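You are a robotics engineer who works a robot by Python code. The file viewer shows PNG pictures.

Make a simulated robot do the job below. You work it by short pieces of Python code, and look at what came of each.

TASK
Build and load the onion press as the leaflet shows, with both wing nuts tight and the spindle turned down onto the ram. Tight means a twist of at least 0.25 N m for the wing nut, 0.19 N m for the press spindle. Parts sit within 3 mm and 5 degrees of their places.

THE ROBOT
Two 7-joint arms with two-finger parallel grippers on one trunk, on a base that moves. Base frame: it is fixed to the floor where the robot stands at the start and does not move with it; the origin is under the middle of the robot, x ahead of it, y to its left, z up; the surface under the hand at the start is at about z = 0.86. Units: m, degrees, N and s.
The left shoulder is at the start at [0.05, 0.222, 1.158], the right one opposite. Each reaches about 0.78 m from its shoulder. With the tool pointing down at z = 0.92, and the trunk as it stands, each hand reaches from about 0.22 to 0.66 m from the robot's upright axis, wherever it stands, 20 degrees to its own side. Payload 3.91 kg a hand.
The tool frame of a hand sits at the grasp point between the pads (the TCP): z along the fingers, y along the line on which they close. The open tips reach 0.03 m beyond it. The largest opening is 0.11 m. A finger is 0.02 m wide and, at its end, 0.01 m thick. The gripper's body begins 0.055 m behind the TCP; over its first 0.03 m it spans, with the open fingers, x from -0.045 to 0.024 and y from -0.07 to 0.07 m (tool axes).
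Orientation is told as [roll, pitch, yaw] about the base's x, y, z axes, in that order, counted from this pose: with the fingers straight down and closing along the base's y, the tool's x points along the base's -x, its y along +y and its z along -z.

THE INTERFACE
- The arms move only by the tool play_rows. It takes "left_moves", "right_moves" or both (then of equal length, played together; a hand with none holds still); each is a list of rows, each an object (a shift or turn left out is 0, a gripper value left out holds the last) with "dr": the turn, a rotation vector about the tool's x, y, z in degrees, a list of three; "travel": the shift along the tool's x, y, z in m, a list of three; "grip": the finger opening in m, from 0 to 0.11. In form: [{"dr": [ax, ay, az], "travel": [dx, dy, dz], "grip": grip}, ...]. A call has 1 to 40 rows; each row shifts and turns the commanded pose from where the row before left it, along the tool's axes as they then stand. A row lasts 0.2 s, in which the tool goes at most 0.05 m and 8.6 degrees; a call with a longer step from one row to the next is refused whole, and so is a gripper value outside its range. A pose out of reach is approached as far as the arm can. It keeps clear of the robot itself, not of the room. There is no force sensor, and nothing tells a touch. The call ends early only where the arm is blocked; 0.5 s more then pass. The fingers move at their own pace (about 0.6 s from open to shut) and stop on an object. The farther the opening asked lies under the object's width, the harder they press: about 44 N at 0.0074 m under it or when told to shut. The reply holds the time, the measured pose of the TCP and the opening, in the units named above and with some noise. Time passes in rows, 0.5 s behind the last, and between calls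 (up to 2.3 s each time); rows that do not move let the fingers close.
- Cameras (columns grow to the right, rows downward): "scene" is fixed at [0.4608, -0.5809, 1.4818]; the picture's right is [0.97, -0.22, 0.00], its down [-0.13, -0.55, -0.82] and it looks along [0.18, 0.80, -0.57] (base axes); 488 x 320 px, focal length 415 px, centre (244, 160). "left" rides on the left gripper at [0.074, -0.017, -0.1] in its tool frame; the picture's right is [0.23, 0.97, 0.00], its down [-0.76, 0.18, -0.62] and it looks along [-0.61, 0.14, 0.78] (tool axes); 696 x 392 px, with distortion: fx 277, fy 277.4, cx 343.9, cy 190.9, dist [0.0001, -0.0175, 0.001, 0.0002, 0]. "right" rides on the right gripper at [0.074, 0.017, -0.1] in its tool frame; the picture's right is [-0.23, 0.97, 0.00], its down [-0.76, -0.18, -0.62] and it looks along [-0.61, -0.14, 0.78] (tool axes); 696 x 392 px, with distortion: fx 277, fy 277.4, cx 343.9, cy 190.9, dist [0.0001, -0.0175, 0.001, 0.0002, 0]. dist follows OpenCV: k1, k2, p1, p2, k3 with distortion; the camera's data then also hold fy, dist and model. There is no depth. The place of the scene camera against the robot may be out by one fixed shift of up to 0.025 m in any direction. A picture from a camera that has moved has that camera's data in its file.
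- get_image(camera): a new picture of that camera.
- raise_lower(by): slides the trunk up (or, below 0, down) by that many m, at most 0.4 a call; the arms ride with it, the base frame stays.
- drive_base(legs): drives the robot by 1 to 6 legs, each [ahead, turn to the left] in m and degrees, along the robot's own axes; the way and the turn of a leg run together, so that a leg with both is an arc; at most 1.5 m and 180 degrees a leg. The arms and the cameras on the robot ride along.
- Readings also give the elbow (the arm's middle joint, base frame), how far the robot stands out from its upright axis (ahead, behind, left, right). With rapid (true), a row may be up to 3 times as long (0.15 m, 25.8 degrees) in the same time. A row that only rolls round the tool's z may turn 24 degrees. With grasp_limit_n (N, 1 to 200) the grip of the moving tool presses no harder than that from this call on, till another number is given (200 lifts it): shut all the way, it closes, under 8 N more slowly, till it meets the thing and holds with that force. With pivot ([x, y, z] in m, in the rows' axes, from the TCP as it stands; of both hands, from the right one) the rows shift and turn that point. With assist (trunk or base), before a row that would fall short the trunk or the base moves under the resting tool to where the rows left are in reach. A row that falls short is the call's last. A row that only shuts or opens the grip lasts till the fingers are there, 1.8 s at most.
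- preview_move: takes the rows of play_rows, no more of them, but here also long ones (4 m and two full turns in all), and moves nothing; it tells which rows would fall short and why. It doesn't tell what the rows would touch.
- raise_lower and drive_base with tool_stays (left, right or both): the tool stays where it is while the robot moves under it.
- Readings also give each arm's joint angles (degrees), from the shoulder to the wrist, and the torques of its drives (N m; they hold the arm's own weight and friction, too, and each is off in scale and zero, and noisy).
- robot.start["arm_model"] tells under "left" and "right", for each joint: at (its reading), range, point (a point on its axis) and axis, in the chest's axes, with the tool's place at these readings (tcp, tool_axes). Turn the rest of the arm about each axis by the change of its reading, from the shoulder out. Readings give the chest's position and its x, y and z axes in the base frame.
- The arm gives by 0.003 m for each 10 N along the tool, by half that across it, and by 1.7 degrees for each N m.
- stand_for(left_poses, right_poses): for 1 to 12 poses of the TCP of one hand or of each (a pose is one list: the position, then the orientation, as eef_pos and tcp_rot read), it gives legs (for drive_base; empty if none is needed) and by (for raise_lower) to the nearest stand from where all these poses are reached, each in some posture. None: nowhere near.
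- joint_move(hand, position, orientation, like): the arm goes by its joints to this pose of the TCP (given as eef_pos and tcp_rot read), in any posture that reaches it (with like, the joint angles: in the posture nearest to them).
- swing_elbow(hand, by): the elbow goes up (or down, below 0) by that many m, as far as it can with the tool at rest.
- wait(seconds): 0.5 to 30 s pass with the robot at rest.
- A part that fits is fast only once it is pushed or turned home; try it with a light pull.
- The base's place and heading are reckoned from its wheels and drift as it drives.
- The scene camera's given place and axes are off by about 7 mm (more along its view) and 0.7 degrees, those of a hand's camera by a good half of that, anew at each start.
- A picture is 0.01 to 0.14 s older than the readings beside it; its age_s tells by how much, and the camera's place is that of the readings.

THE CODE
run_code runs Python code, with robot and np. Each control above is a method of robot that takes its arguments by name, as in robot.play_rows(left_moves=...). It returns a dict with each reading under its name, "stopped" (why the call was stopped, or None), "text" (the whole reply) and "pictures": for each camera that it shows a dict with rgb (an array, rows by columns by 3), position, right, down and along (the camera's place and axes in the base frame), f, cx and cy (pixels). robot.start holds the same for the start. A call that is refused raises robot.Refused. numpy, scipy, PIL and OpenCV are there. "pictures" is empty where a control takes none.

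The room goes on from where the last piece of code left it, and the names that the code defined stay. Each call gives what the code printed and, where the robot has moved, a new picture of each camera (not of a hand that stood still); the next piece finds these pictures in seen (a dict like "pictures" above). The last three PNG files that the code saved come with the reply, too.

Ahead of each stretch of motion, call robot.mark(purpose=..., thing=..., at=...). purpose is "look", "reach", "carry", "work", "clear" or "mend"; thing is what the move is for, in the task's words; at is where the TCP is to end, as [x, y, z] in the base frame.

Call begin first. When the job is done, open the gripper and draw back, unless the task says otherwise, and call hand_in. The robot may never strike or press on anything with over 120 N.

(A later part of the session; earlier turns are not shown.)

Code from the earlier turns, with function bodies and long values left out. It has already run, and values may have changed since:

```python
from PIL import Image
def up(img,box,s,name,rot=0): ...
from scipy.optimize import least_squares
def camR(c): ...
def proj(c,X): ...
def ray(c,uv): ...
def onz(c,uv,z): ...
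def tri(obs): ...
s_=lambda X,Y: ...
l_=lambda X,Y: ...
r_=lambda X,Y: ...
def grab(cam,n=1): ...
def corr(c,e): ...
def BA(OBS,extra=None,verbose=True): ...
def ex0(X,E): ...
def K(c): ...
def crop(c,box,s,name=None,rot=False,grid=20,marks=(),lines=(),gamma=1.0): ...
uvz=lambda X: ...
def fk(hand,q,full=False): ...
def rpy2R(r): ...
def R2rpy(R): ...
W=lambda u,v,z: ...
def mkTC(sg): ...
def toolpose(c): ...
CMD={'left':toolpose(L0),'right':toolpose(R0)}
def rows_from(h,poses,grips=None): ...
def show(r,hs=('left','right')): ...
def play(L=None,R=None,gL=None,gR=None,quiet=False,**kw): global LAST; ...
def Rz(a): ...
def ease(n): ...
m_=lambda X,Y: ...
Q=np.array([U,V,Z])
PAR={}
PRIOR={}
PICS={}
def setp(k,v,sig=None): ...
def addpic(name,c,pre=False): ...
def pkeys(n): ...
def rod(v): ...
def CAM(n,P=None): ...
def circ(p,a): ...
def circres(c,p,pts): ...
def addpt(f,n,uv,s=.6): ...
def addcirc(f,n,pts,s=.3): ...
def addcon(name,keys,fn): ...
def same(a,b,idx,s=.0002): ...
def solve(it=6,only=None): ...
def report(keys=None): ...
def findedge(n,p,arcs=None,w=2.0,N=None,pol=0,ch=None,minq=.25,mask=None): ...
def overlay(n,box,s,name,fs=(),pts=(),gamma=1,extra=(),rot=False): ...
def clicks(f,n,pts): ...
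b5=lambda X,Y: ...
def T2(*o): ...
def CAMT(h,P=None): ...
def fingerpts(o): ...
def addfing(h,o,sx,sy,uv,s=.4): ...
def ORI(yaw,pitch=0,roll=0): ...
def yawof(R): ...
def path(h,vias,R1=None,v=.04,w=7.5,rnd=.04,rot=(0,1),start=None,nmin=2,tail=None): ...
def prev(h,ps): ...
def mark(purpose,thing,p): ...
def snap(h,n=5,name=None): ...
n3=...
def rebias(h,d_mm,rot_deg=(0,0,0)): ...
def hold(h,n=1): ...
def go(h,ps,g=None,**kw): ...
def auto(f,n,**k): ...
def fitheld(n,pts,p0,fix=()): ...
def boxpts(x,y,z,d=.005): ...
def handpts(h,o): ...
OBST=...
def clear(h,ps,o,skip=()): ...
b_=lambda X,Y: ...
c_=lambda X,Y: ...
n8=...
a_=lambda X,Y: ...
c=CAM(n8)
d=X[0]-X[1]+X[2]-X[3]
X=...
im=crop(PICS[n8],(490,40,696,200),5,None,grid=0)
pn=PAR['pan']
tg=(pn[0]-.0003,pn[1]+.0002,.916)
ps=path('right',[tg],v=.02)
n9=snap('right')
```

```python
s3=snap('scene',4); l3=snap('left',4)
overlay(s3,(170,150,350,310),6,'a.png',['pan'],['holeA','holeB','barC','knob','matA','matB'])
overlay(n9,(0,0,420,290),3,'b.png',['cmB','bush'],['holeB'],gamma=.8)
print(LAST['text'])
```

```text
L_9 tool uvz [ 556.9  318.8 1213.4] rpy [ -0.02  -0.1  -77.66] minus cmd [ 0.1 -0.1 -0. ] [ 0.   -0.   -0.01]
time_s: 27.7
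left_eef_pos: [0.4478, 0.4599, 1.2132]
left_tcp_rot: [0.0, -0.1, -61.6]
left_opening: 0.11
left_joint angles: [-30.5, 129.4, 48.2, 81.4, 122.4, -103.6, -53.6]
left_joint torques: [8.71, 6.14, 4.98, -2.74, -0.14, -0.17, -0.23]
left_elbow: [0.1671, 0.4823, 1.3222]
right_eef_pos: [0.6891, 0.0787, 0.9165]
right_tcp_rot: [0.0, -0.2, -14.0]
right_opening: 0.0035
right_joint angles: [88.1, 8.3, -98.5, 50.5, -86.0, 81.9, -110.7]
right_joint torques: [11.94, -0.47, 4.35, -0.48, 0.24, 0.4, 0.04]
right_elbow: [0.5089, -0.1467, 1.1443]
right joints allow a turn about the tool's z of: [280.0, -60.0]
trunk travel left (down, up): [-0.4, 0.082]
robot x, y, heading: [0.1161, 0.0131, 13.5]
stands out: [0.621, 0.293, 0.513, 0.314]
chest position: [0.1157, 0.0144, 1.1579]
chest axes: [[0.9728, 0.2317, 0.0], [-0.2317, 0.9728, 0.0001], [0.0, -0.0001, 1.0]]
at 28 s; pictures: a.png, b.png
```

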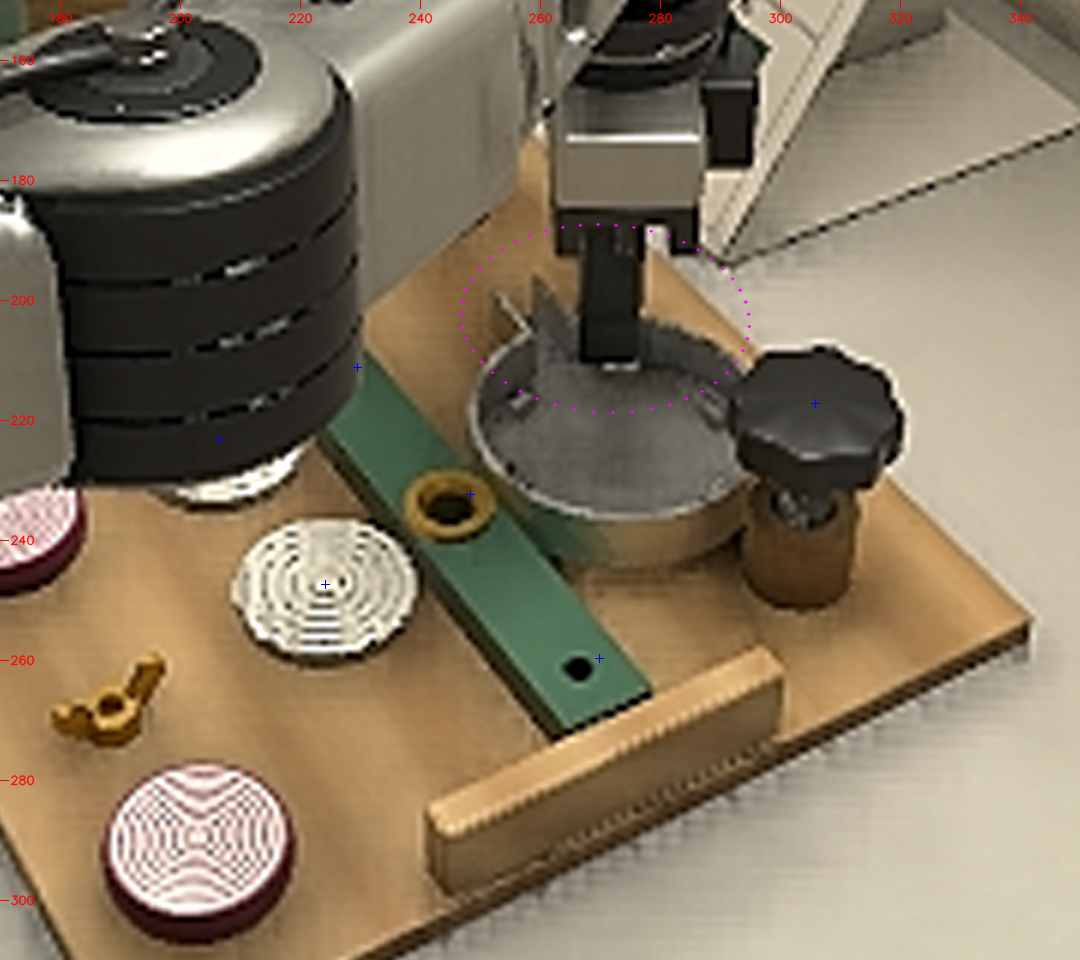

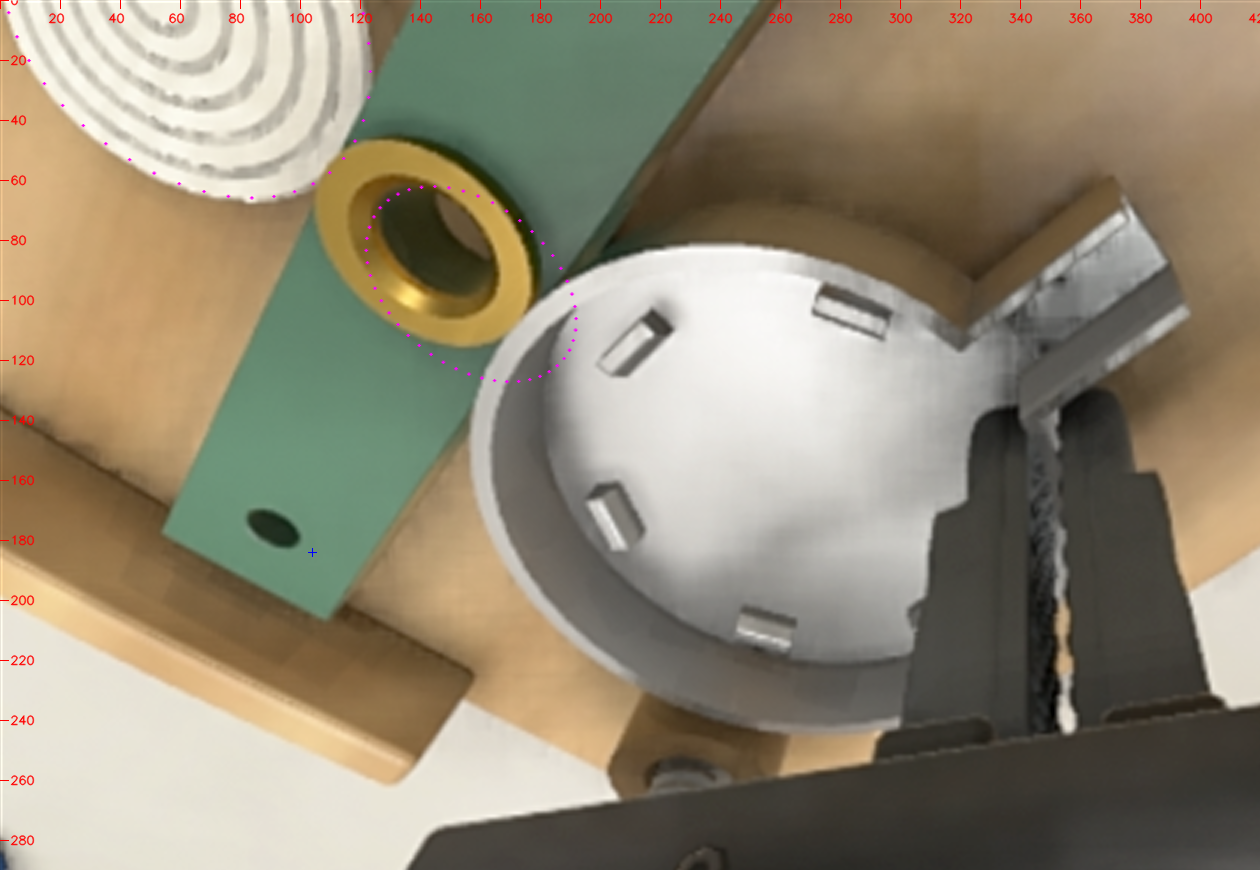

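```python
def inframe(c,t,R):
    q=dict(c); q['position']=R.T@(c['position']-t); q['right'],q['down'],q['along']=camR(c)@R; return q
FLIP=np.diag([-1.,1,-1])
def objpose(x): return x[:3],rod([x[3],x[4],0])@FLIP      # in the tool frame, object z up
def edges_with(c,n,p,**k):
    global CAM
    old=CAM; CAM=lambda n_,P=None:c
    try: return findedge(n,p,**k)
    finally: CAM=old
def fitobj(n,x0,circles,init=None,free=(0,1,2,3,4),it=3,name=None,box=None,s=4,prior=None):
    h=PICS[n]['cam']; c0=CAMT(h); x=np.array(x0,float); fr=list(free)
    for k in range(it+(init is not None)):
        c=inframe(c0,*objpose(x))
        E_=init if (k==0 and init is not None) else [edges_with(c,n,np.array(p),**kw) for p,kw in circles]
        def f(y):
            xx=x.copy(); xx[fr]=y; c=inframe(c0,*objpose(xx))
            r=[circres(c,np.array(p),np.array(e,float)) for (p,kw),e in zip(circles,E_) if len(e)]
            if prior is not None: r.append((xx-np.array(x0))/np.array(prior)*.5)
            return np.concatenate(r)
        sol=least_squares(f,x[fr],x_scale=.001,loss='soft_l1',f_scale=.3); x[fr]=sol.x
    print('in hand mm',np.round(x[:3]*1000,2),'tilt deg',np.round(np.degrees(x[3:]),2),'n',[len(e) for e in E_],'med',np.median(np.abs(sol.fun)).round(2))
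    if name:
        c=inframe(c0,*objpose(x)); a=np.linspace(0,2*np.pi,60,endpoint=False)
        crop(PICS[n],box,s,name,lines=[proj(c,circ(np.array(p),a)) for p,kw in circles])
    return x
b_=lambda X,Y:(X/3,Y/3)
PANC=[([0,0,0,.0509],dict(w=1.5,pol=-1,arcs=[(-170,-10)])),([0,0,0,.0477],dict(w=1.5,pol=1,arcs=[(-175,-70)])),([0,0,-.0189,.0477],dict(w=1.5,pol=-1,arcs=[(-175,-90)]))]
init=[[b_(*p) for p in[(472,440),(540,305),(720,244),(880,275),(560,610),(700,705),(850,735)]],[b_(*p) for p in[(492,440),(580,608),(720,695),(850,722)]],[b_(*p) for p in[(545,400),(610,555),(740,645),(850,663)]]]
xp=fitobj(n9,[0,-.049,.016,0,0],PANC,init=init,it=0,name='a.png',box=(140,40,420,270))
```

```text
in hand mm [ -0.3  -46.64  14.79] tilt deg [-0.16  1.68] n [7, 4, 4] med 0.85
at 28 s; pictures: a.png
```

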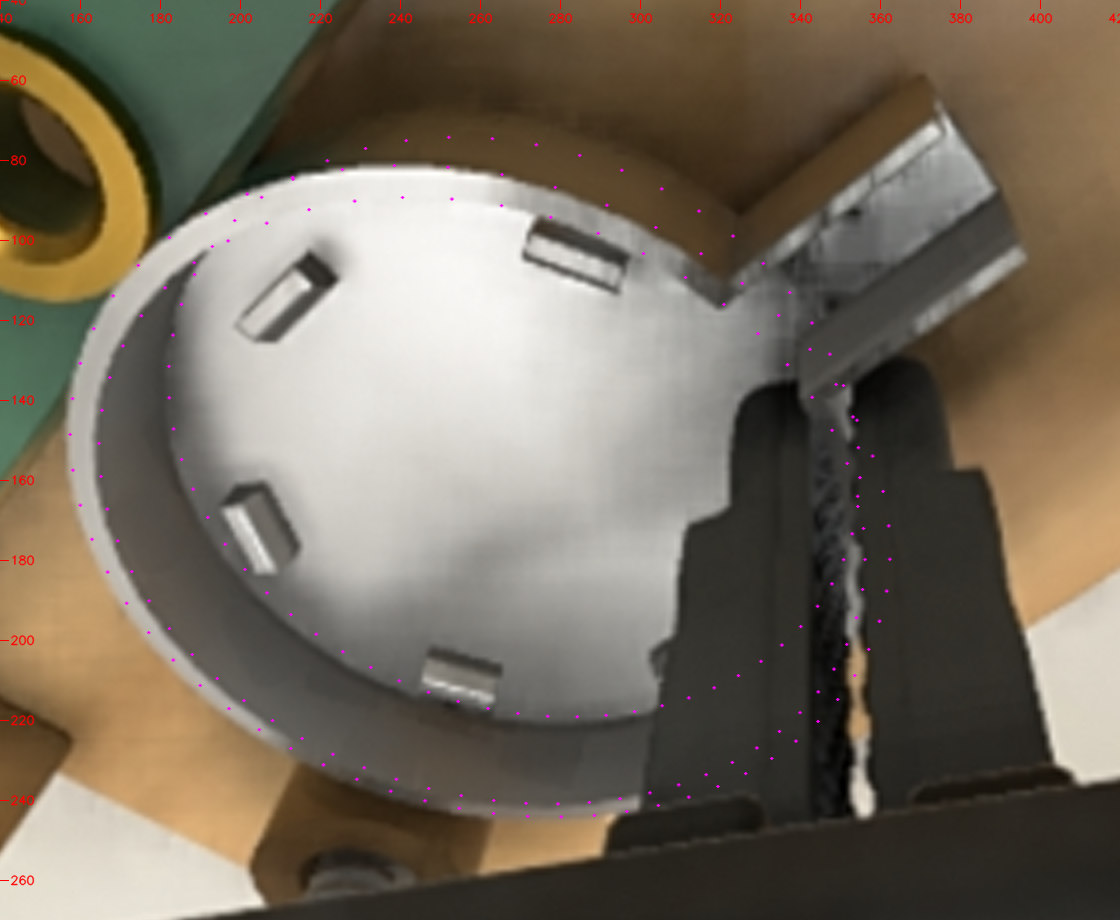

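```python
PANC=[([0,0,0,.0509],dict(w=2.5,pol=-1,arcs=[(5,180)])),([0,0,0,.0477],dict(w=2.,pol=1,arcs=[(100,225)])),([0,0,-.0189,.0477],dict(w=2.5,pol=-1,arcs=[(115,235)]))]
xp=fitobj(n9,xp,PANC,name='a.png',box=(140,40,420,270))
def objpts(n,x,uvs,z):
    c=inframe(CAMT(PICS[n]['cam']),*objpose(x)); return onz(c,uvs,z)
a_=lambda X,Y:(140+X/4,40+Y/4)
X=objpts(n9,xp,[a_(940,118),a_(722,298),a_(1022,255),a_(815,392)],0); print(X, np.degrees(np.arctan2(*((X[0]+X[2])/2)[[1,0]])))
X=objpts(n9,xp,[a_(575,262),a_(273,305),a_(250,535),a_(460,690)],-.0139); print(np.hypot(X[:,0],X[:,1]),np.degrees(np.arctan2(X[:,1],X[:,0])))
```

```text
in hand mm [ -0.89 -48.82  16.44] tilt deg [0.37 0.13] n [43, 24, 25] med 0.12
[[-0.0415  0.0668  0.    ]
 [-0.0282  0.0403  0.    ]
 [-0.0255  0.0733  0.    ]
 [-0.0145  0.0478 -0.    ]] 115.56138839611303
[0.038  0.0383 0.0382 0.038 ] [ 145.0159 -154.1581  -95.58    -34.1544]
at 28 s; pictures: a.png
```

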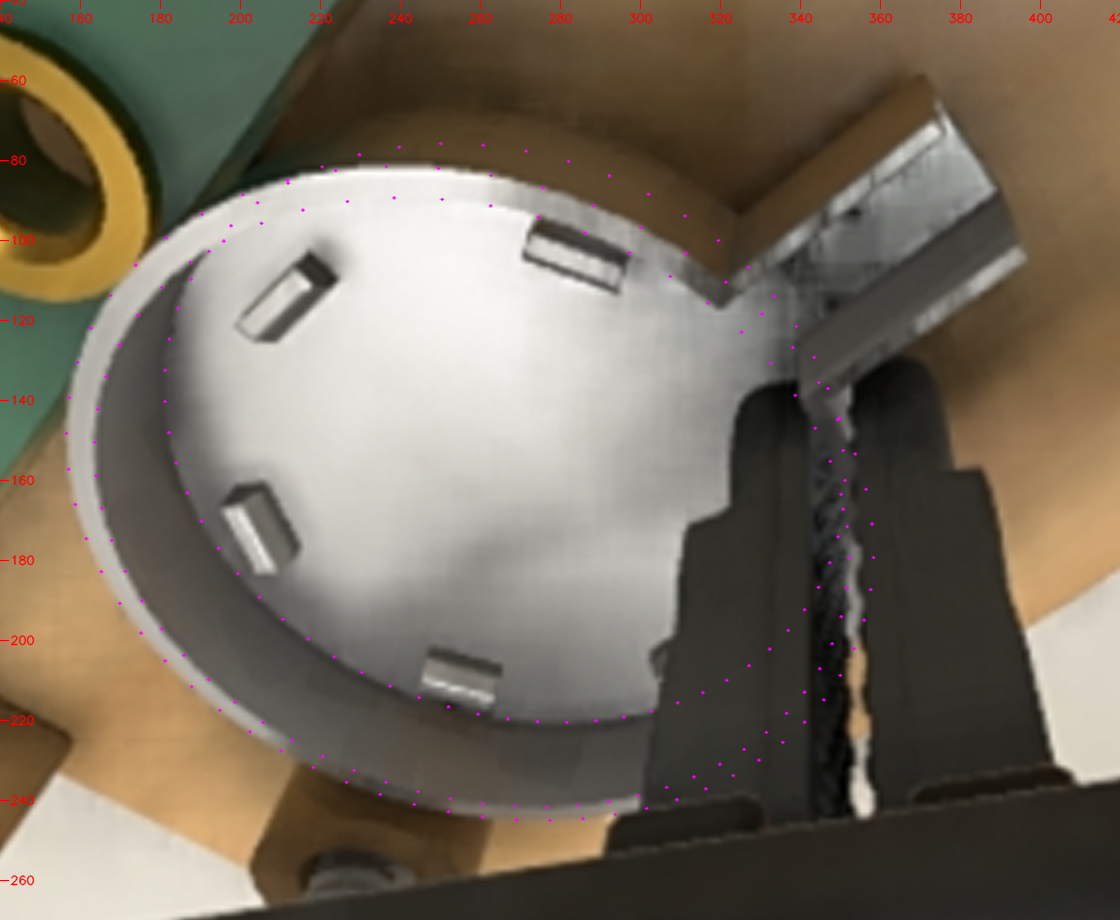

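```python
def opath(h,off,vias,R1=None,**k):
    p,R=CMD[h]; off=np.array(off)
    ps=path(h,vias,R1,start=(p+R@off,R),**k); return [(q-Rr@off,Rr) for q,Rr in ps]
def clearobj(h,ps,X,skip=()):
    global handpts
    old=handpts; handpts=lambda h,o:{'held':X}
    try: return clear(h,ps,0,skip)
    finally: handpts=old
def cylpts(c,r,z0,z1):
    a=np.linspace(0,2*np.pi,60,endpoint=False)
    return np.concatenate([np.c_[c[0]+rr*np.cos(a),c[1]+rr*np.sin(a),np.full(60,c[2]+z)] for rr in(r,r*.7,r*.4) for z in np.linspace(z0,z1,4)])
sa=np.radians(115.4); sp=np.array([-np.cos(sa),np.sin(sa),0])
panX=np.concatenate([cylpts(xp[:3],.051,0,.03)]+[cylpts(xp[:3]+sp*d,.009,0,.024) for d in(.055,.07)])
pc=uvz(CMD['right'][0]+CMD['right'][1]@xp[:3]); print(pc)
SOCK=np.array([.5644,.0733])
ps=opath('right',xp[:3],[(pc[0]+.004,pc[1]+.003,.918),(.665,-.115,.95),(.655,-.09,1.05),(.63,-.04,1.125),(SOCK[0],SOCK[1],1.125),(SOCK[0],SOCK[1],.983)],ORI(65),rnd=[.012,.03,.04,.04,.04],v=.03,rot=(.2,.75))
clear('right',ps,.004); clearobj('right',ps,panX,skip=('knob',)); clearobj('right',ps[4:],panX); prev('right',ps)
for p,R in ps[:7]: 
    c_=uvz(p+R@xp[:3]); print(c_,np.hypot(c_[0]-.685,c_[1]+.224))
```

```text
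[ 0.6592 -0.1553  0.8996]
clear {'postL': (18, 'body'), 'postR': (32, 'cam'), 'ped': (32, 'finger'), 'knob': (22, 'body'), 'bask': (37, 'finger'), 'cup': (35, 'finger')}
clear {'postL': (19, 'held'), 'postR': (19, 'held'), 'ped': (16, 'held'), 'bask': (14, 'held'), 'cup': (21, 'held')}
clear {'postL': (19, 'held'), 'postR': (19, 'held'), 'ped': (16, 'held'), 'knob': (4, 'held'), 'bask': (14, 'held'), 'cup': (21, 'held')}
preview 27 every row is in reach
[ 0.6598 -0.1548  0.9026] 0.07365220977752071
[ 0.6617 -0.1529  0.9115] 0.07480814108563683
[ 0.6635 -0.1447  0.9244] 0.08215550698093364
[ 0.6643 -0.1285  0.9389] 0.09775847469286016
[ 0.6639 -0.116   0.9567] 0.11007177331042817
[ 0.6623 -0.1083  0.977 ] 0.11791578835133669
[ 0.6602 -0.103   0.998 ] 0.12352149752109992
at 28 s; pictures: scene
```

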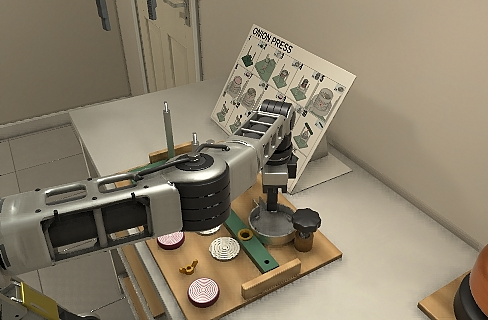

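```python
ps=opath('right',xp[:3],[(pc[0]+.003,pc[1]+.006,.913),(.665,-.115,.94),(.655,-.09,1.05),(.63,-.04,1.125),(SOCK[0],SOCK[1],1.125),(SOCK[0],SOCK[1],.980)],ORI(65),rnd=[.01,.025,.04,.04,.04],v=.03,rot=(.2,.75))
clearobj('right',ps,panX,skip=('knob',))
mark('carry','pan',uvz(ps[-1][0])-[0,0,.019])
go('right',ps,grasp_limit_n=40); print([l for l in LAST['text'].split('\n') if 'allow' in l or 'elbow' in l])
n10=snap('right')
xp2=fitobj(n10,xp,PANC,name='a.png',box=(140,40,420,270))
```

```text
clear {'postL': (19, 'held'), 'postR': (19, 'held'), 'ped': (13, 'held'), 'bask': (11, 'held'), 'cup': (19, 'held')}
t 33.3 stopped None chest [0.1143, 0.0138, 1.1576]
  right uvz [0.5207 0.0917 0.9947] cmd [0.5198 0.0931 0.9964] rot [0.0, 0.0, 80.8] cmd [ 0.  0. 81.] open 0.0035 
    q [96.1, -9.6, -91.7, 72.1, -83.5, 89.2, -166.0] tau [10.92, 0.85, 6.6, -0.95, -0.33, -0.01, -0.04]
['left_elbow: [0.1671, 0.4823, 1.3222]', 'right_elbow: [0.4811, -0.0566, 1.1879]', "right joints allow a turn about the tool's z of: [350.0, 0.0]"]
R_10 tool uvz [520.4  92.9 997.6] rpy [-0.04 -0.1  64.99] minus cmd [ 0.6 -0.3  1.2] [ 0.07 -0.08 -0.01]
in hand mm [ -0.35 -48.91  16.99] tilt deg [-0.36  0.09] n [30, 31, 26] med 0.12
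at 33 s; pictures: scene, right, a.png
```

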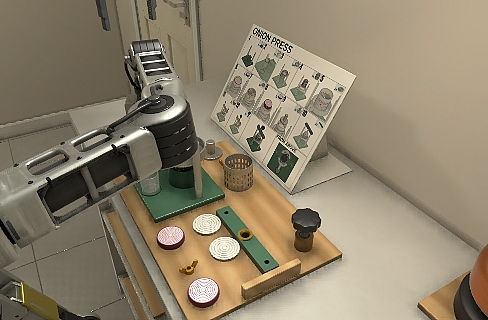

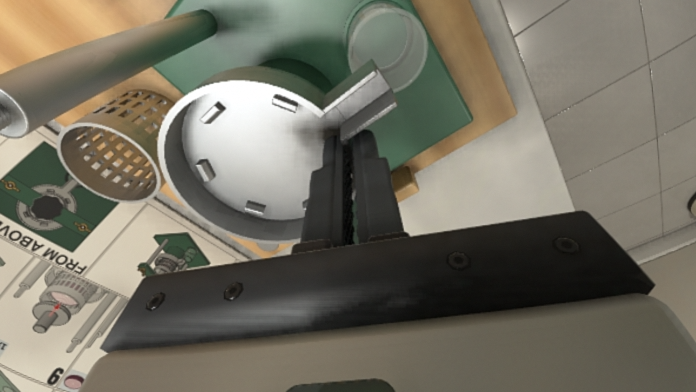

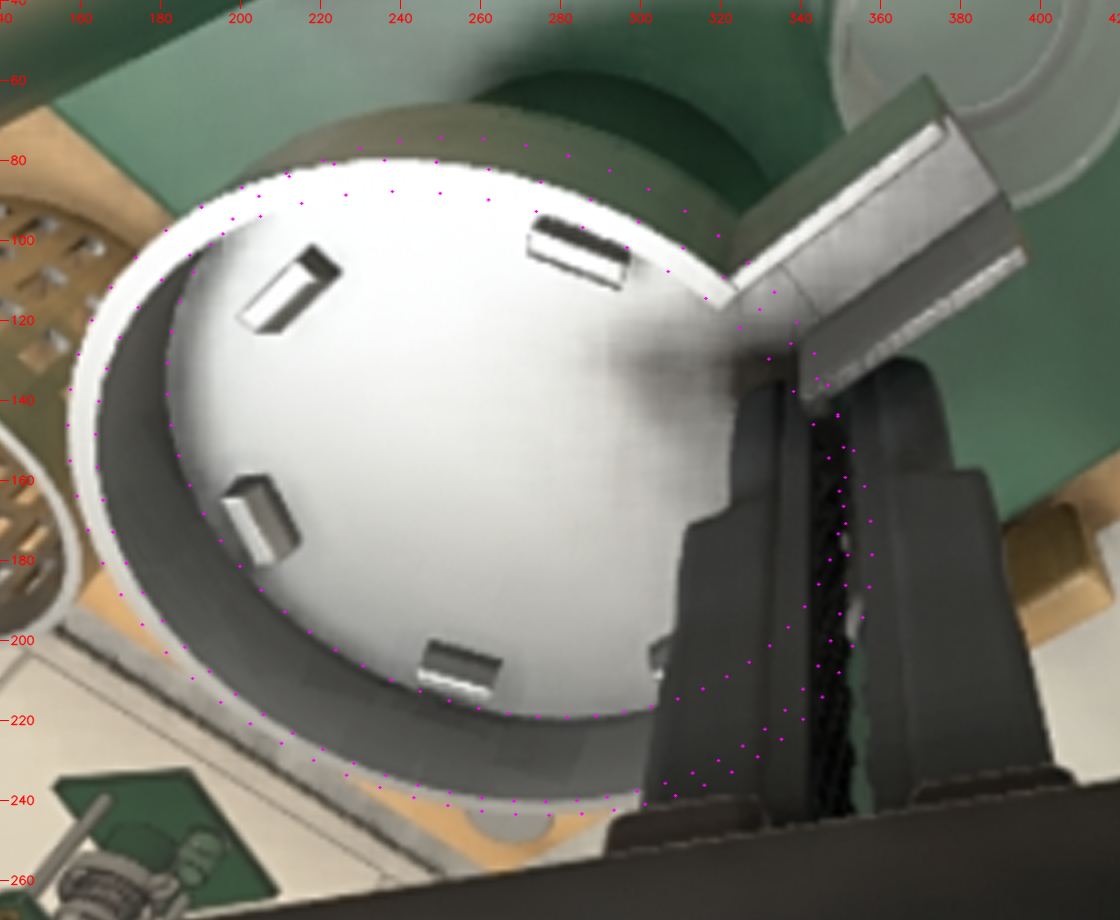

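```python
def heldworld(n,x):
    """centre and axes of a held thing in uvz, by way of the fitted camera"""
    c=CAM(n); ct=CAMT(PICS[n]['cam']); Rw=camR(c).T@camR(ct); tw=c['position']-Rw@ct['position']
    t,R=objpose(np.r_[x,0,0][:5]); return tw+Rw@t,Rw@R
def toolw(n):
    c=CAM(n); ct=CAMT(PICS[n]['cam']); Rw=camR(c).T@camR(ct); return c['position']-Rw@ct['position'],Rw
setp('pbR',[.5651,-.0048,.8886,.0078]); same('pbR','shR',[0,1,3]); same('pbR','pedb',[2])
overlay(n10,(0,0,340,220),4,'a.png',['pedb','shR','bask','pbR'],['bFR','postR'])
X=objpts(n10,xp2,[a_(940,118),a_(724,297),a_(1022,255),a_(815,392)],0); print(np.degrees(np.arctan2(*((X[0]+X[2])/2)[[1,0]])))
X=objpts(n10,xp2,[a_(577,261),a_(275,297),a_(250,527),a_(457,682)],-.0139); print(np.hypot(X[:,0],X[:,1]),np.degrees(np.arctan2(X[:,1],X[:,0])))
print(heldworld(n10,xp2))
```

```text
115.25980160770467
[0.0376 0.0384 0.0383 0.0378] [ 144.3956 -154.5424  -95.8204  -35.0524]
(array([0.5649, 0.0725, 0.9807]), array([[ 0.4227, -0.9062,  0.005 ],
       [ 0.9062,  0.4227, -0.0025],
       [ 0.0001,  0.0055,  1.    ]]))
at 33 s; pictures: a.png
```

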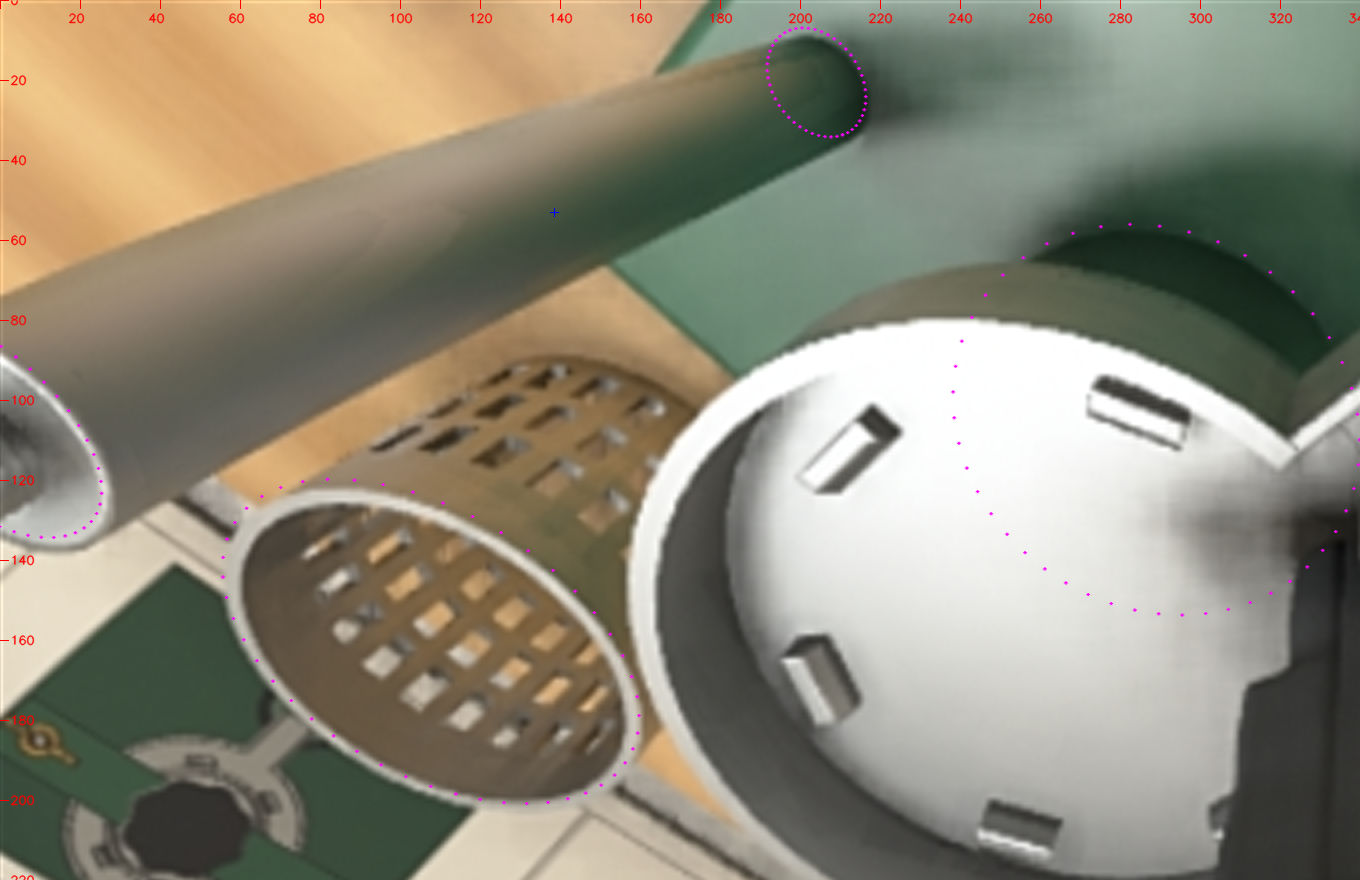

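```python
def loosen(n,s=.0012,r=.1): PRIOR['p_'+n]=(np.zeros(6),np.r_[[s]*3,[np.radians(r)]*3])
loosen(n10)
a_=lambda X,Y:(X/4,Y/4)
clicks('shR',n10,[a_(*p) for p in[(5,352),(65,405),(108,470),(108,525),(65,550),(10,541)]])
clicks('pbR',n10,[a_(*p) for p in[(800,35),(840,44),(868,85),(865,130)]])
clicks('pedb',n10,[a_(*p) for p in[(1050,245),(1140,230),(1250,265),(1320,335)]])
clicks('bask',n10,[a_(*p) for p in[(226,590),(260,510),(345,489),(480,520),(600,625),(640,740),(520,808),(350,745)]])
setp('baski',list(PAR['bask'][:3])+[.031]); same('bask','baski',[0,1,2])
clicks('baski',n10,[a_(*p) for p in[(242,590),(345,505),(480,536),(622,730),(520,794),(350,730)]])
solve(3)
for it in range(2):
    auto('pedb',n10,arcs=[(-25,45)],w=2,pol=1); auto('baski',n10,w=1.5,pol=1); auto('bask',n10,w=1.5,pol=-1,arcs=[(-70,70)])
    for n in('R2','L1','L2'): auto('bask',n,w=1.2,pol=-1,arcs=[(-80,80)]); auto('baski',n,w=1.2,pol=1)
    solve(3)
report(['m_right','m_left','p_'+n10,'bask','baski','pedb','ped','shR','pbR'])
print(heldworld(n10,xp2)[0])
overlay(n10,(0,0,340,220),4,'a.png',['pedb','shR','bask','baski','pbR'],['bFR','postR'])
```

```text
m_right [-4.6  1.2  0.2] [-0.05  0.24 -0.19] sd [0.2 0.9 1.3] [0.07 0.06 0.06]
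m_left [-1.9 -4.5 -0.1] [ 0.1   0.03 -0.07] sd [0.3 1.  1.2] [0.07 0.07 0.07]
p_R_10 [-0.3 -0.8  0. ] [ 0.05 -0.    0.05] sd [0.5 0.5 0.5] [0.08 0.08 0.08]
bask [673.9  13.5 935.6  34.2] sd [0.4 0.3 1.6 0.1] R2:0.22 L2:0.20 L1:0.18 S0:0.70 R_10:0.27
baski [673.9  13.4 935.5  31.1] sd [0.4 0.3 1.6 0.1] R_10:0.28 R2:0.21 L1:0.32 L2:0.39
pedb [564.4  73.4 888.4  39.5] sd [0.4 0.3 1.7 0.1] R2:0.20 L2:0.41 R_5:0.17 R_10:0.13
ped [564.4  73.3 931.5  33.2] sd [0.4 0.3 1.7 0.2] R2:0.09 L1:0.40 R_5:0.15
shR [ 564.9   -4.7 1031.1    7.9] sd [0.4 0.4 1.6 0.1] R2:0.31 R_10:0.25
pbR [564.8  -4.6 888.4   8. ] sd [0.4 0.4 1.7 0.2] R_10:0.41
[0.5647 0.0718 0.9801]
at 33 s; pictures: a.png
```

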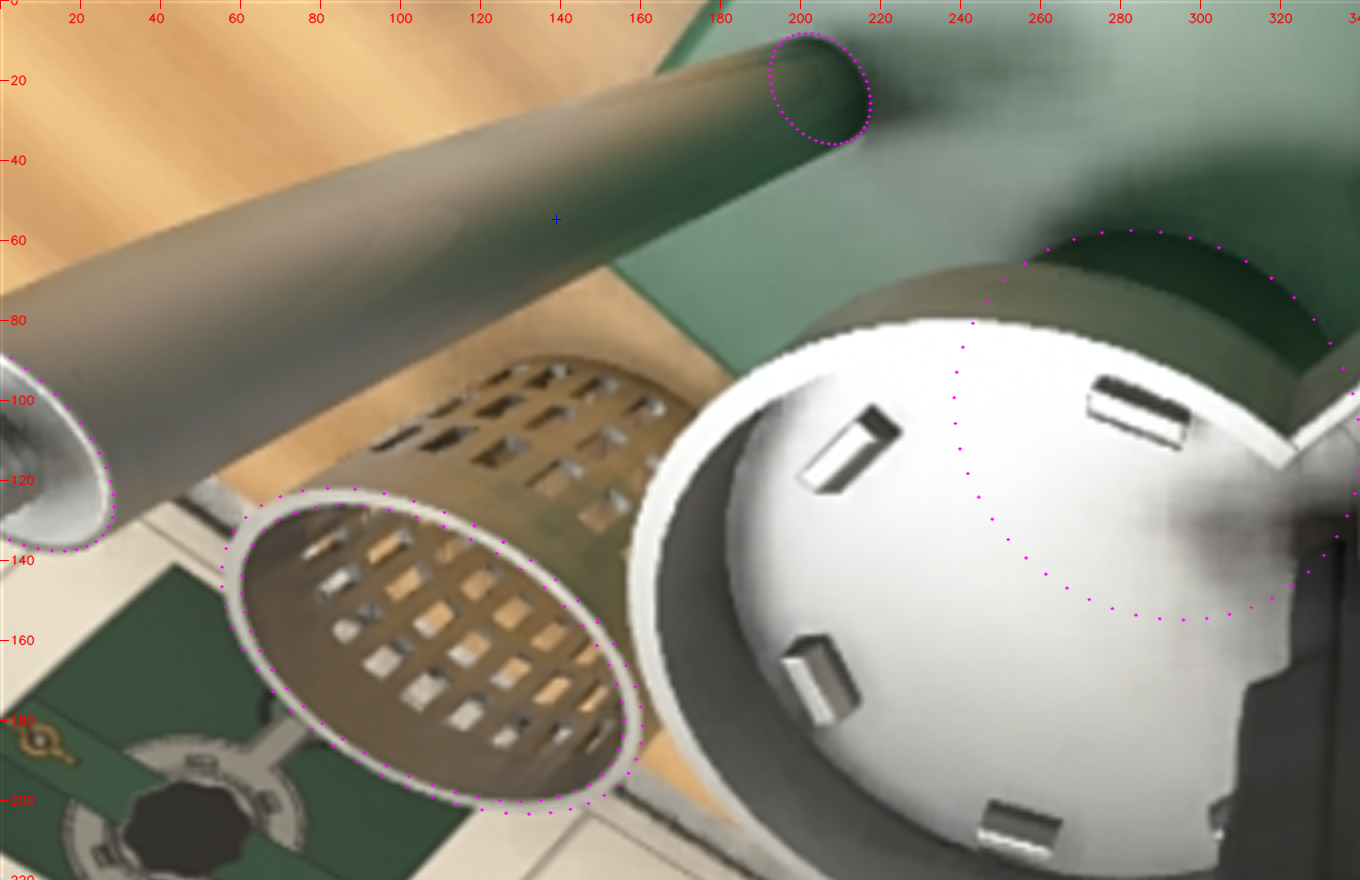

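```python
def rel(h,*ds,**k):
    p=uvz(CMD[h][0]); return path(h,[p+np.array(d)/1000 for d in ds],**k)
ps=rel('right',(-.3,1.5,-6),(-.3,1.5,-19.5),v=.005,rnd=.002)
mark('carry','pan',uvz(ps[-1][0])); go('right',ps)
n11=snap('right'); loosen(n11)
xp3=fitobj(n11,xp2,PANC)
print(heldworld(n11,xp3))
overlay(n11,(0,0,440,260),3,'a.png',['pedb','shR','bask','baski','pbR'],[])
```

```text
t 34.9 stopped None chest [0.1142, 0.0138, 1.1576]
  right uvz [0.5205 0.0943 0.9774] cmd [0.5195 0.0946 0.9769] rot [-0.1, 0.0, 80.8] cmd [ 0.  0. 81.] open 0.0035 
    q [94.3, -9.9, -93.2, 72.1, -84.9, 87.5, -165.7] tau [10.91, 0.36, 6.06, -0.79, -0.27, -0.01, -0.04]
R_11 tool uvz [519.4  94.9 978.2] rpy [-0.15 -0.07 64.85] minus cmd [-0.1  0.3  1.3] [ 0.   -0.17 -0.15]
in hand mm [ -0.28 -48.68  16.59] tilt deg [-0.11  0.25] n [33, 31, 26] med 0.12
(array([0.5636, 0.0744, 0.9618]), array([[ 0.425 , -0.9052,  0.0007],
       [ 0.9052,  0.425 ,  0.003 ],
       [-0.003 , -0.0007,  1.    ]]))
at 35 s; pictures: scene, right, a.png
```

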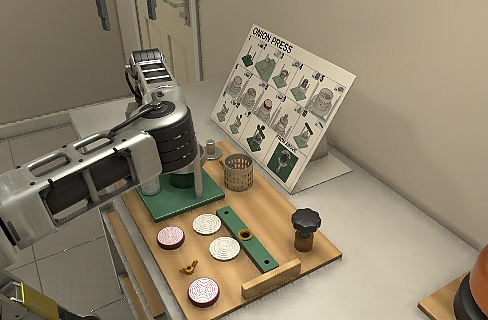

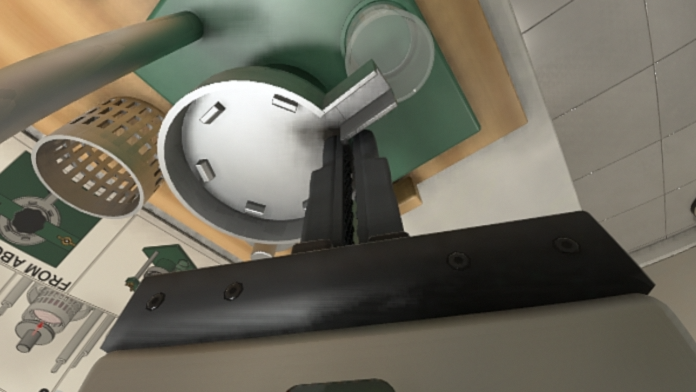

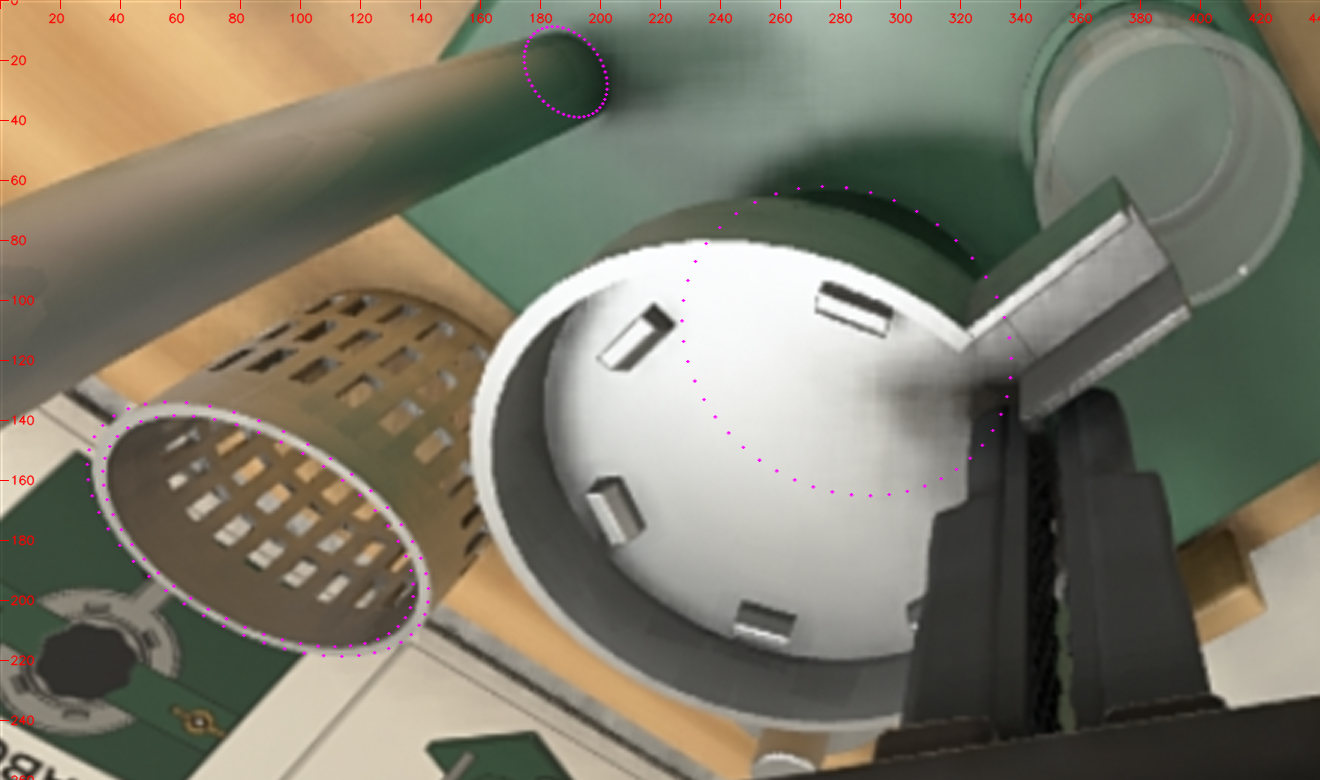

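```python
def locate(n,items,it=2):
    for i in range(it):
        for f,k in items: auto(f,n,**k)
        solve(3,only={'p_'+n})
    report(['p_'+n])
IT=[('pedb',dict(arcs=[(-15,40)],w=2.5,pol=1)),('baski',dict(w=2,pol=1)),('bask',dict(w=2,pol=-1,arcs=[(-70,70)])),('pbR',dict(w=2.5,pol=1,arcs=[(70,200)]))]
locate(n11,IT); print(heldworld(n11,xp3)[0])
mark('work','pan',uvz(CMD['right'][0])-[0,0,.0015])
go('right',rel('right',(0,0,-1.5)))
n12=snap('right'); loosen(n12); locate(n12,IT); xp4=fitobj(n12,xp3,PANC); print(heldworld(n12,xp4))
```

```text
p_R_11 [-0.6 -0.1 -0.6] [ 0.1   0.04 -0.04] sd [0.3 0.3 0.3] [0.08 0.08 0.07]
[0.5636 0.0737 0.962 ]
t 35.4 stopped None chest [0.114, 0.0136, 1.1577]
  right uvz [0.5204 0.0943 0.9772] cmd [0.5195 0.0946 0.9754] rot [-0.2, -0.1, 80.8] cmd [ 0.  0. 81.] open 0.0035 
    q [94.3, -9.9, -93.3, 72.2, -85.0, 87.4, -165.6] tau [10.06, 0.65, 5.31, -1.52, -0.16, 0.04, -0.09]
R_12 tool uvz [519.3  94.9 978.1] rpy [-0.24 -0.16 64.84] minus cmd [-0.2  0.3  2.6] [ 0.04 -0.28 -0.16]
p_R_12 [-0.6 -0.1 -0.5] [ 0.1   0.04 -0.05] sd [0.3 0.3 0.3] [0.08 0.08 0.07]
in hand mm [ -0.27 -48.88  16.69] tilt deg [-0.03  0.08] n [33, 31, 25] med 0.12
(array([0.5637, 0.0736, 0.9617]), array([[ 0.4242, -0.9056, -0.0028],
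       [ 0.9056,  0.4242,  0.0016],
       [-0.0002, -0.0032,  1.    ]]))
at 35 s; pictures: scene
```

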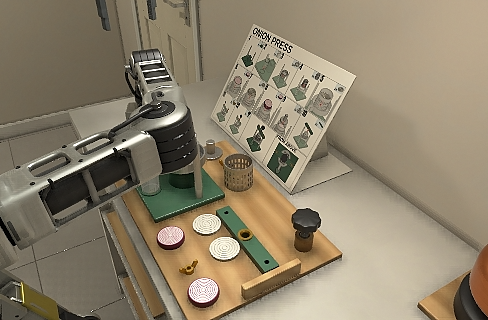

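```python
s4=snap('scene',4); l4=snap('left',4)
ct=CAMT('right')
print('rail corners',onz(ct,[(140,266),(588,211),(103,350),(655,290)],-.055))
def toolmesh(h,n,box):
    p,R=toolpose(PICS[n]); (x0,x1),(y0,y1),(z0,z1)=box; t=np.linspace(0,1,14)[:,None]; c=np.array([[x,y,z] for x in(x0,x1) for y in(y0,y1) for z in(z0,z1)])
    e=[c[i]+(c[j]-c[i])*t for i in range(8) for j in range(i) if bin(i^j).count('1')==1]
    return (np.concatenate(e)@R.T+p)@Q.T
overlay(l4,(150,100,420,280),4,'a.png',extra=[toolmesh('right',n12,((-.045,.024),(-.07,.07),(-.085,-.055)))],gamma=.7)
PICS['R0']['cam']
overlay('S0',(30,0,150,170),7,'b.png',extra=[toolmesh('right','R0',((-.045,.024),(-.07,.07),(-.085,-.055)))],gamma=.7)
overlay(s4,(100,30,330,310),4,'c.png',pts=['holeA','holeB'],extra=[toolmesh('right',n12,((-.045,.024),(-.07,.07),(-.085,-.055)))])
```

```text
L_14 tool uvz [ 556.7  318.9 1213.5] rpy [ -0.    -0.1  -77.65] minus cmd [-0.2 -0.   0.1] [ 0.01 -0.01  0.  ]
rail corners [[ 0.0257 -0.0549 -0.055 ]
 [ 0.0205  0.0571 -0.055 ]
 [-0.0193 -0.1082 -0.055 ]
 [-0.0215  0.0902 -0.055 ]]
at 35 s; pictures: a.png, b.png, c.png
```

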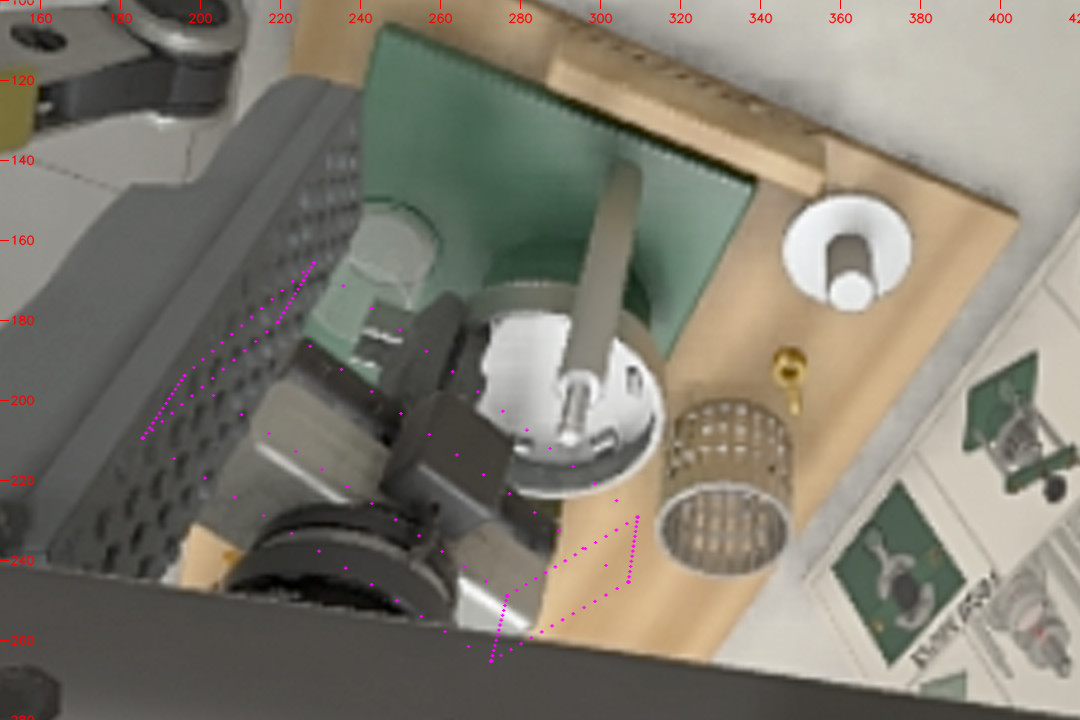

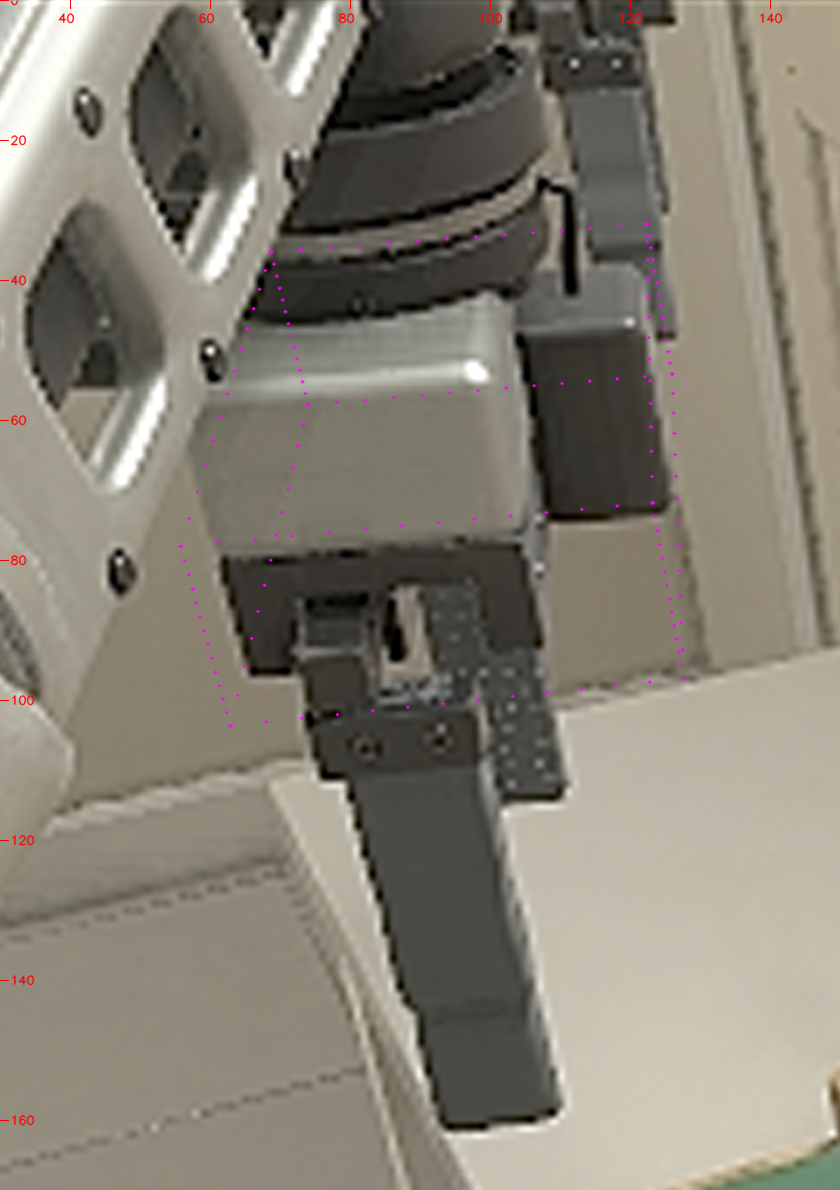

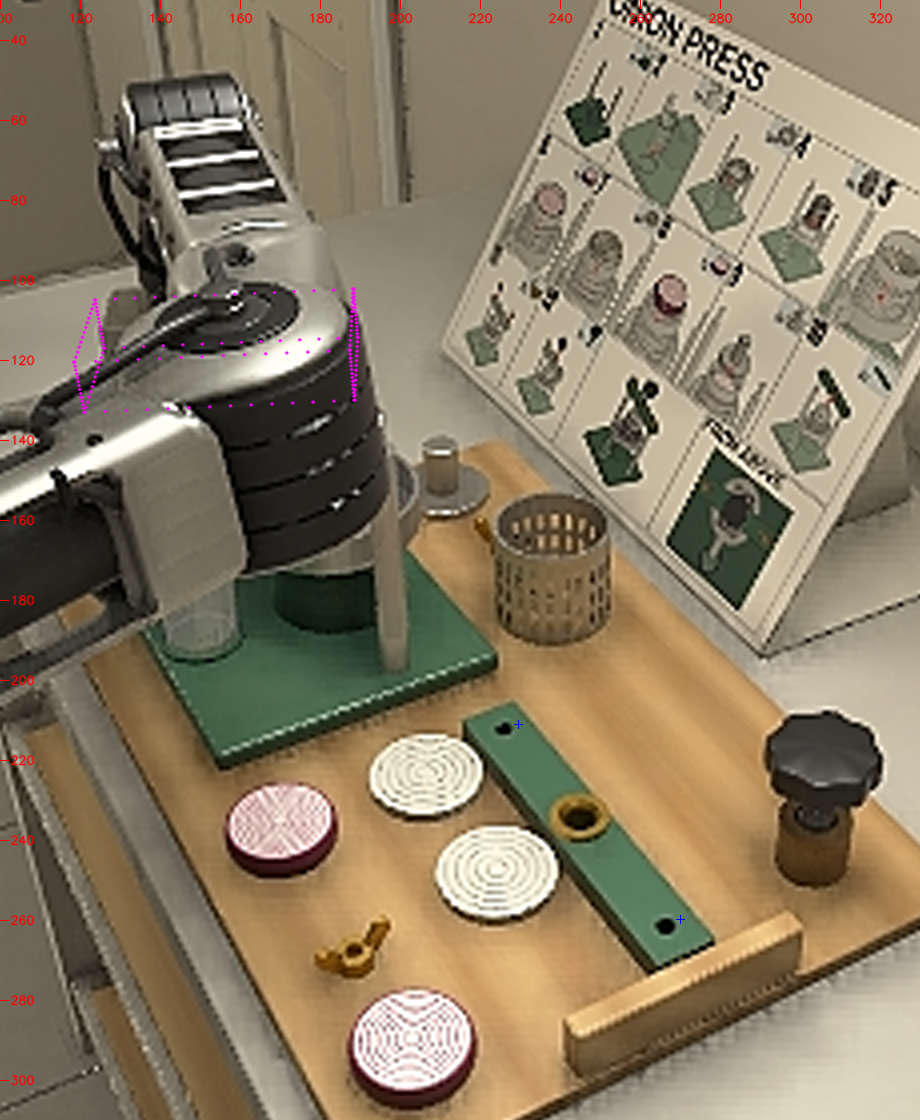

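```python
def handpts(h,o):
    sg=1 if h=='right' else -1; out={}
    out['finger']=np.concatenate([boxpts((-.01,.01),sorted((s*o/2,s*(o/2+t))),z) for s in(-1,1) for t,z in((.011,(.01,.03)),(.018,(-.055,.01)))]+[boxpts((-.015,.015),(-o/2-.018,o/2+.018),(-.065,-.045))])
    out['body']=np.concatenate([boxpts((-.025,.025),(-.059,.059),(-.11,-.055)),boxpts((-.046,-.024),(-.022,.022),(-.11,-.06)),cylpts((0,0,0),.04,-.2,-.11)])
    out['cam']=boxpts((.024,.1),(sg*.017-.025,sg*.017+.025),(-.135,-.085))
    return out
OBST['pan']=(.5637,.0736,.962,.051); OBST['bask']=(.6739,.0135,.936,.0345)
p=uvz(CMD['right'][0]); mB=PAR['cmB']; bk=PAR['bask']
psR=path('right',[(p[0],p[1],1.025),(.495,-.04,1.035),(mB[0],mB[1],1.02),(mB[0],mB[1],.955)],ORI(0),rnd=[.025,.06,.05],rot=(.12,.85))
psL=path('left',[(.66,.19,1.16),(bk[0],bk[1],1.10),(bk[0],bk[1],1.0)],ORI(-75),rnd=[.1,.06],v=.035)
print(len(psR),len(psL))
clear('right',psR[:5],.018,skip=('pan',)); clear('right',psR,.05,skip=('pan',)); clear('left',psL,.11); prev('right',psR); prev('left',psL)
psR2=hold('right',2)+psR; psL2=hold('left',3)+psL
print(min(np.linalg.norm(a[0]-b[0]) for a,b in zip(psR2,psL2)))
```

```text
16 17
clear {'postL': (16, 'body'), 'postR': (28, 'body'), 'ped': (10, 'finger'), 'cup': (13, 'finger')}
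clear {'postL': (16, 'body'), 'postR': (14, 'finger'), 'ped': (10, 'finger'), 'cup': (12, 'finger')}
clear {'postR': (29, 'finger'), 'bask': (40, 'finger'), 'pan': (31, 'finger')}
preview 16 every row is in reach
preview 17 left hand would fall short: row 8, 9, 10, 11, 12, 13 (row 8: joint 1, 2 at its end (1 is at the shoulder); short by 0.031 m and 0.0 degrees; another posture of the arm reaches the last pose; with assist the robot looks for a place from which the rows are in reach)
0.2243240053201393
at 35 s; pictures: scene
```

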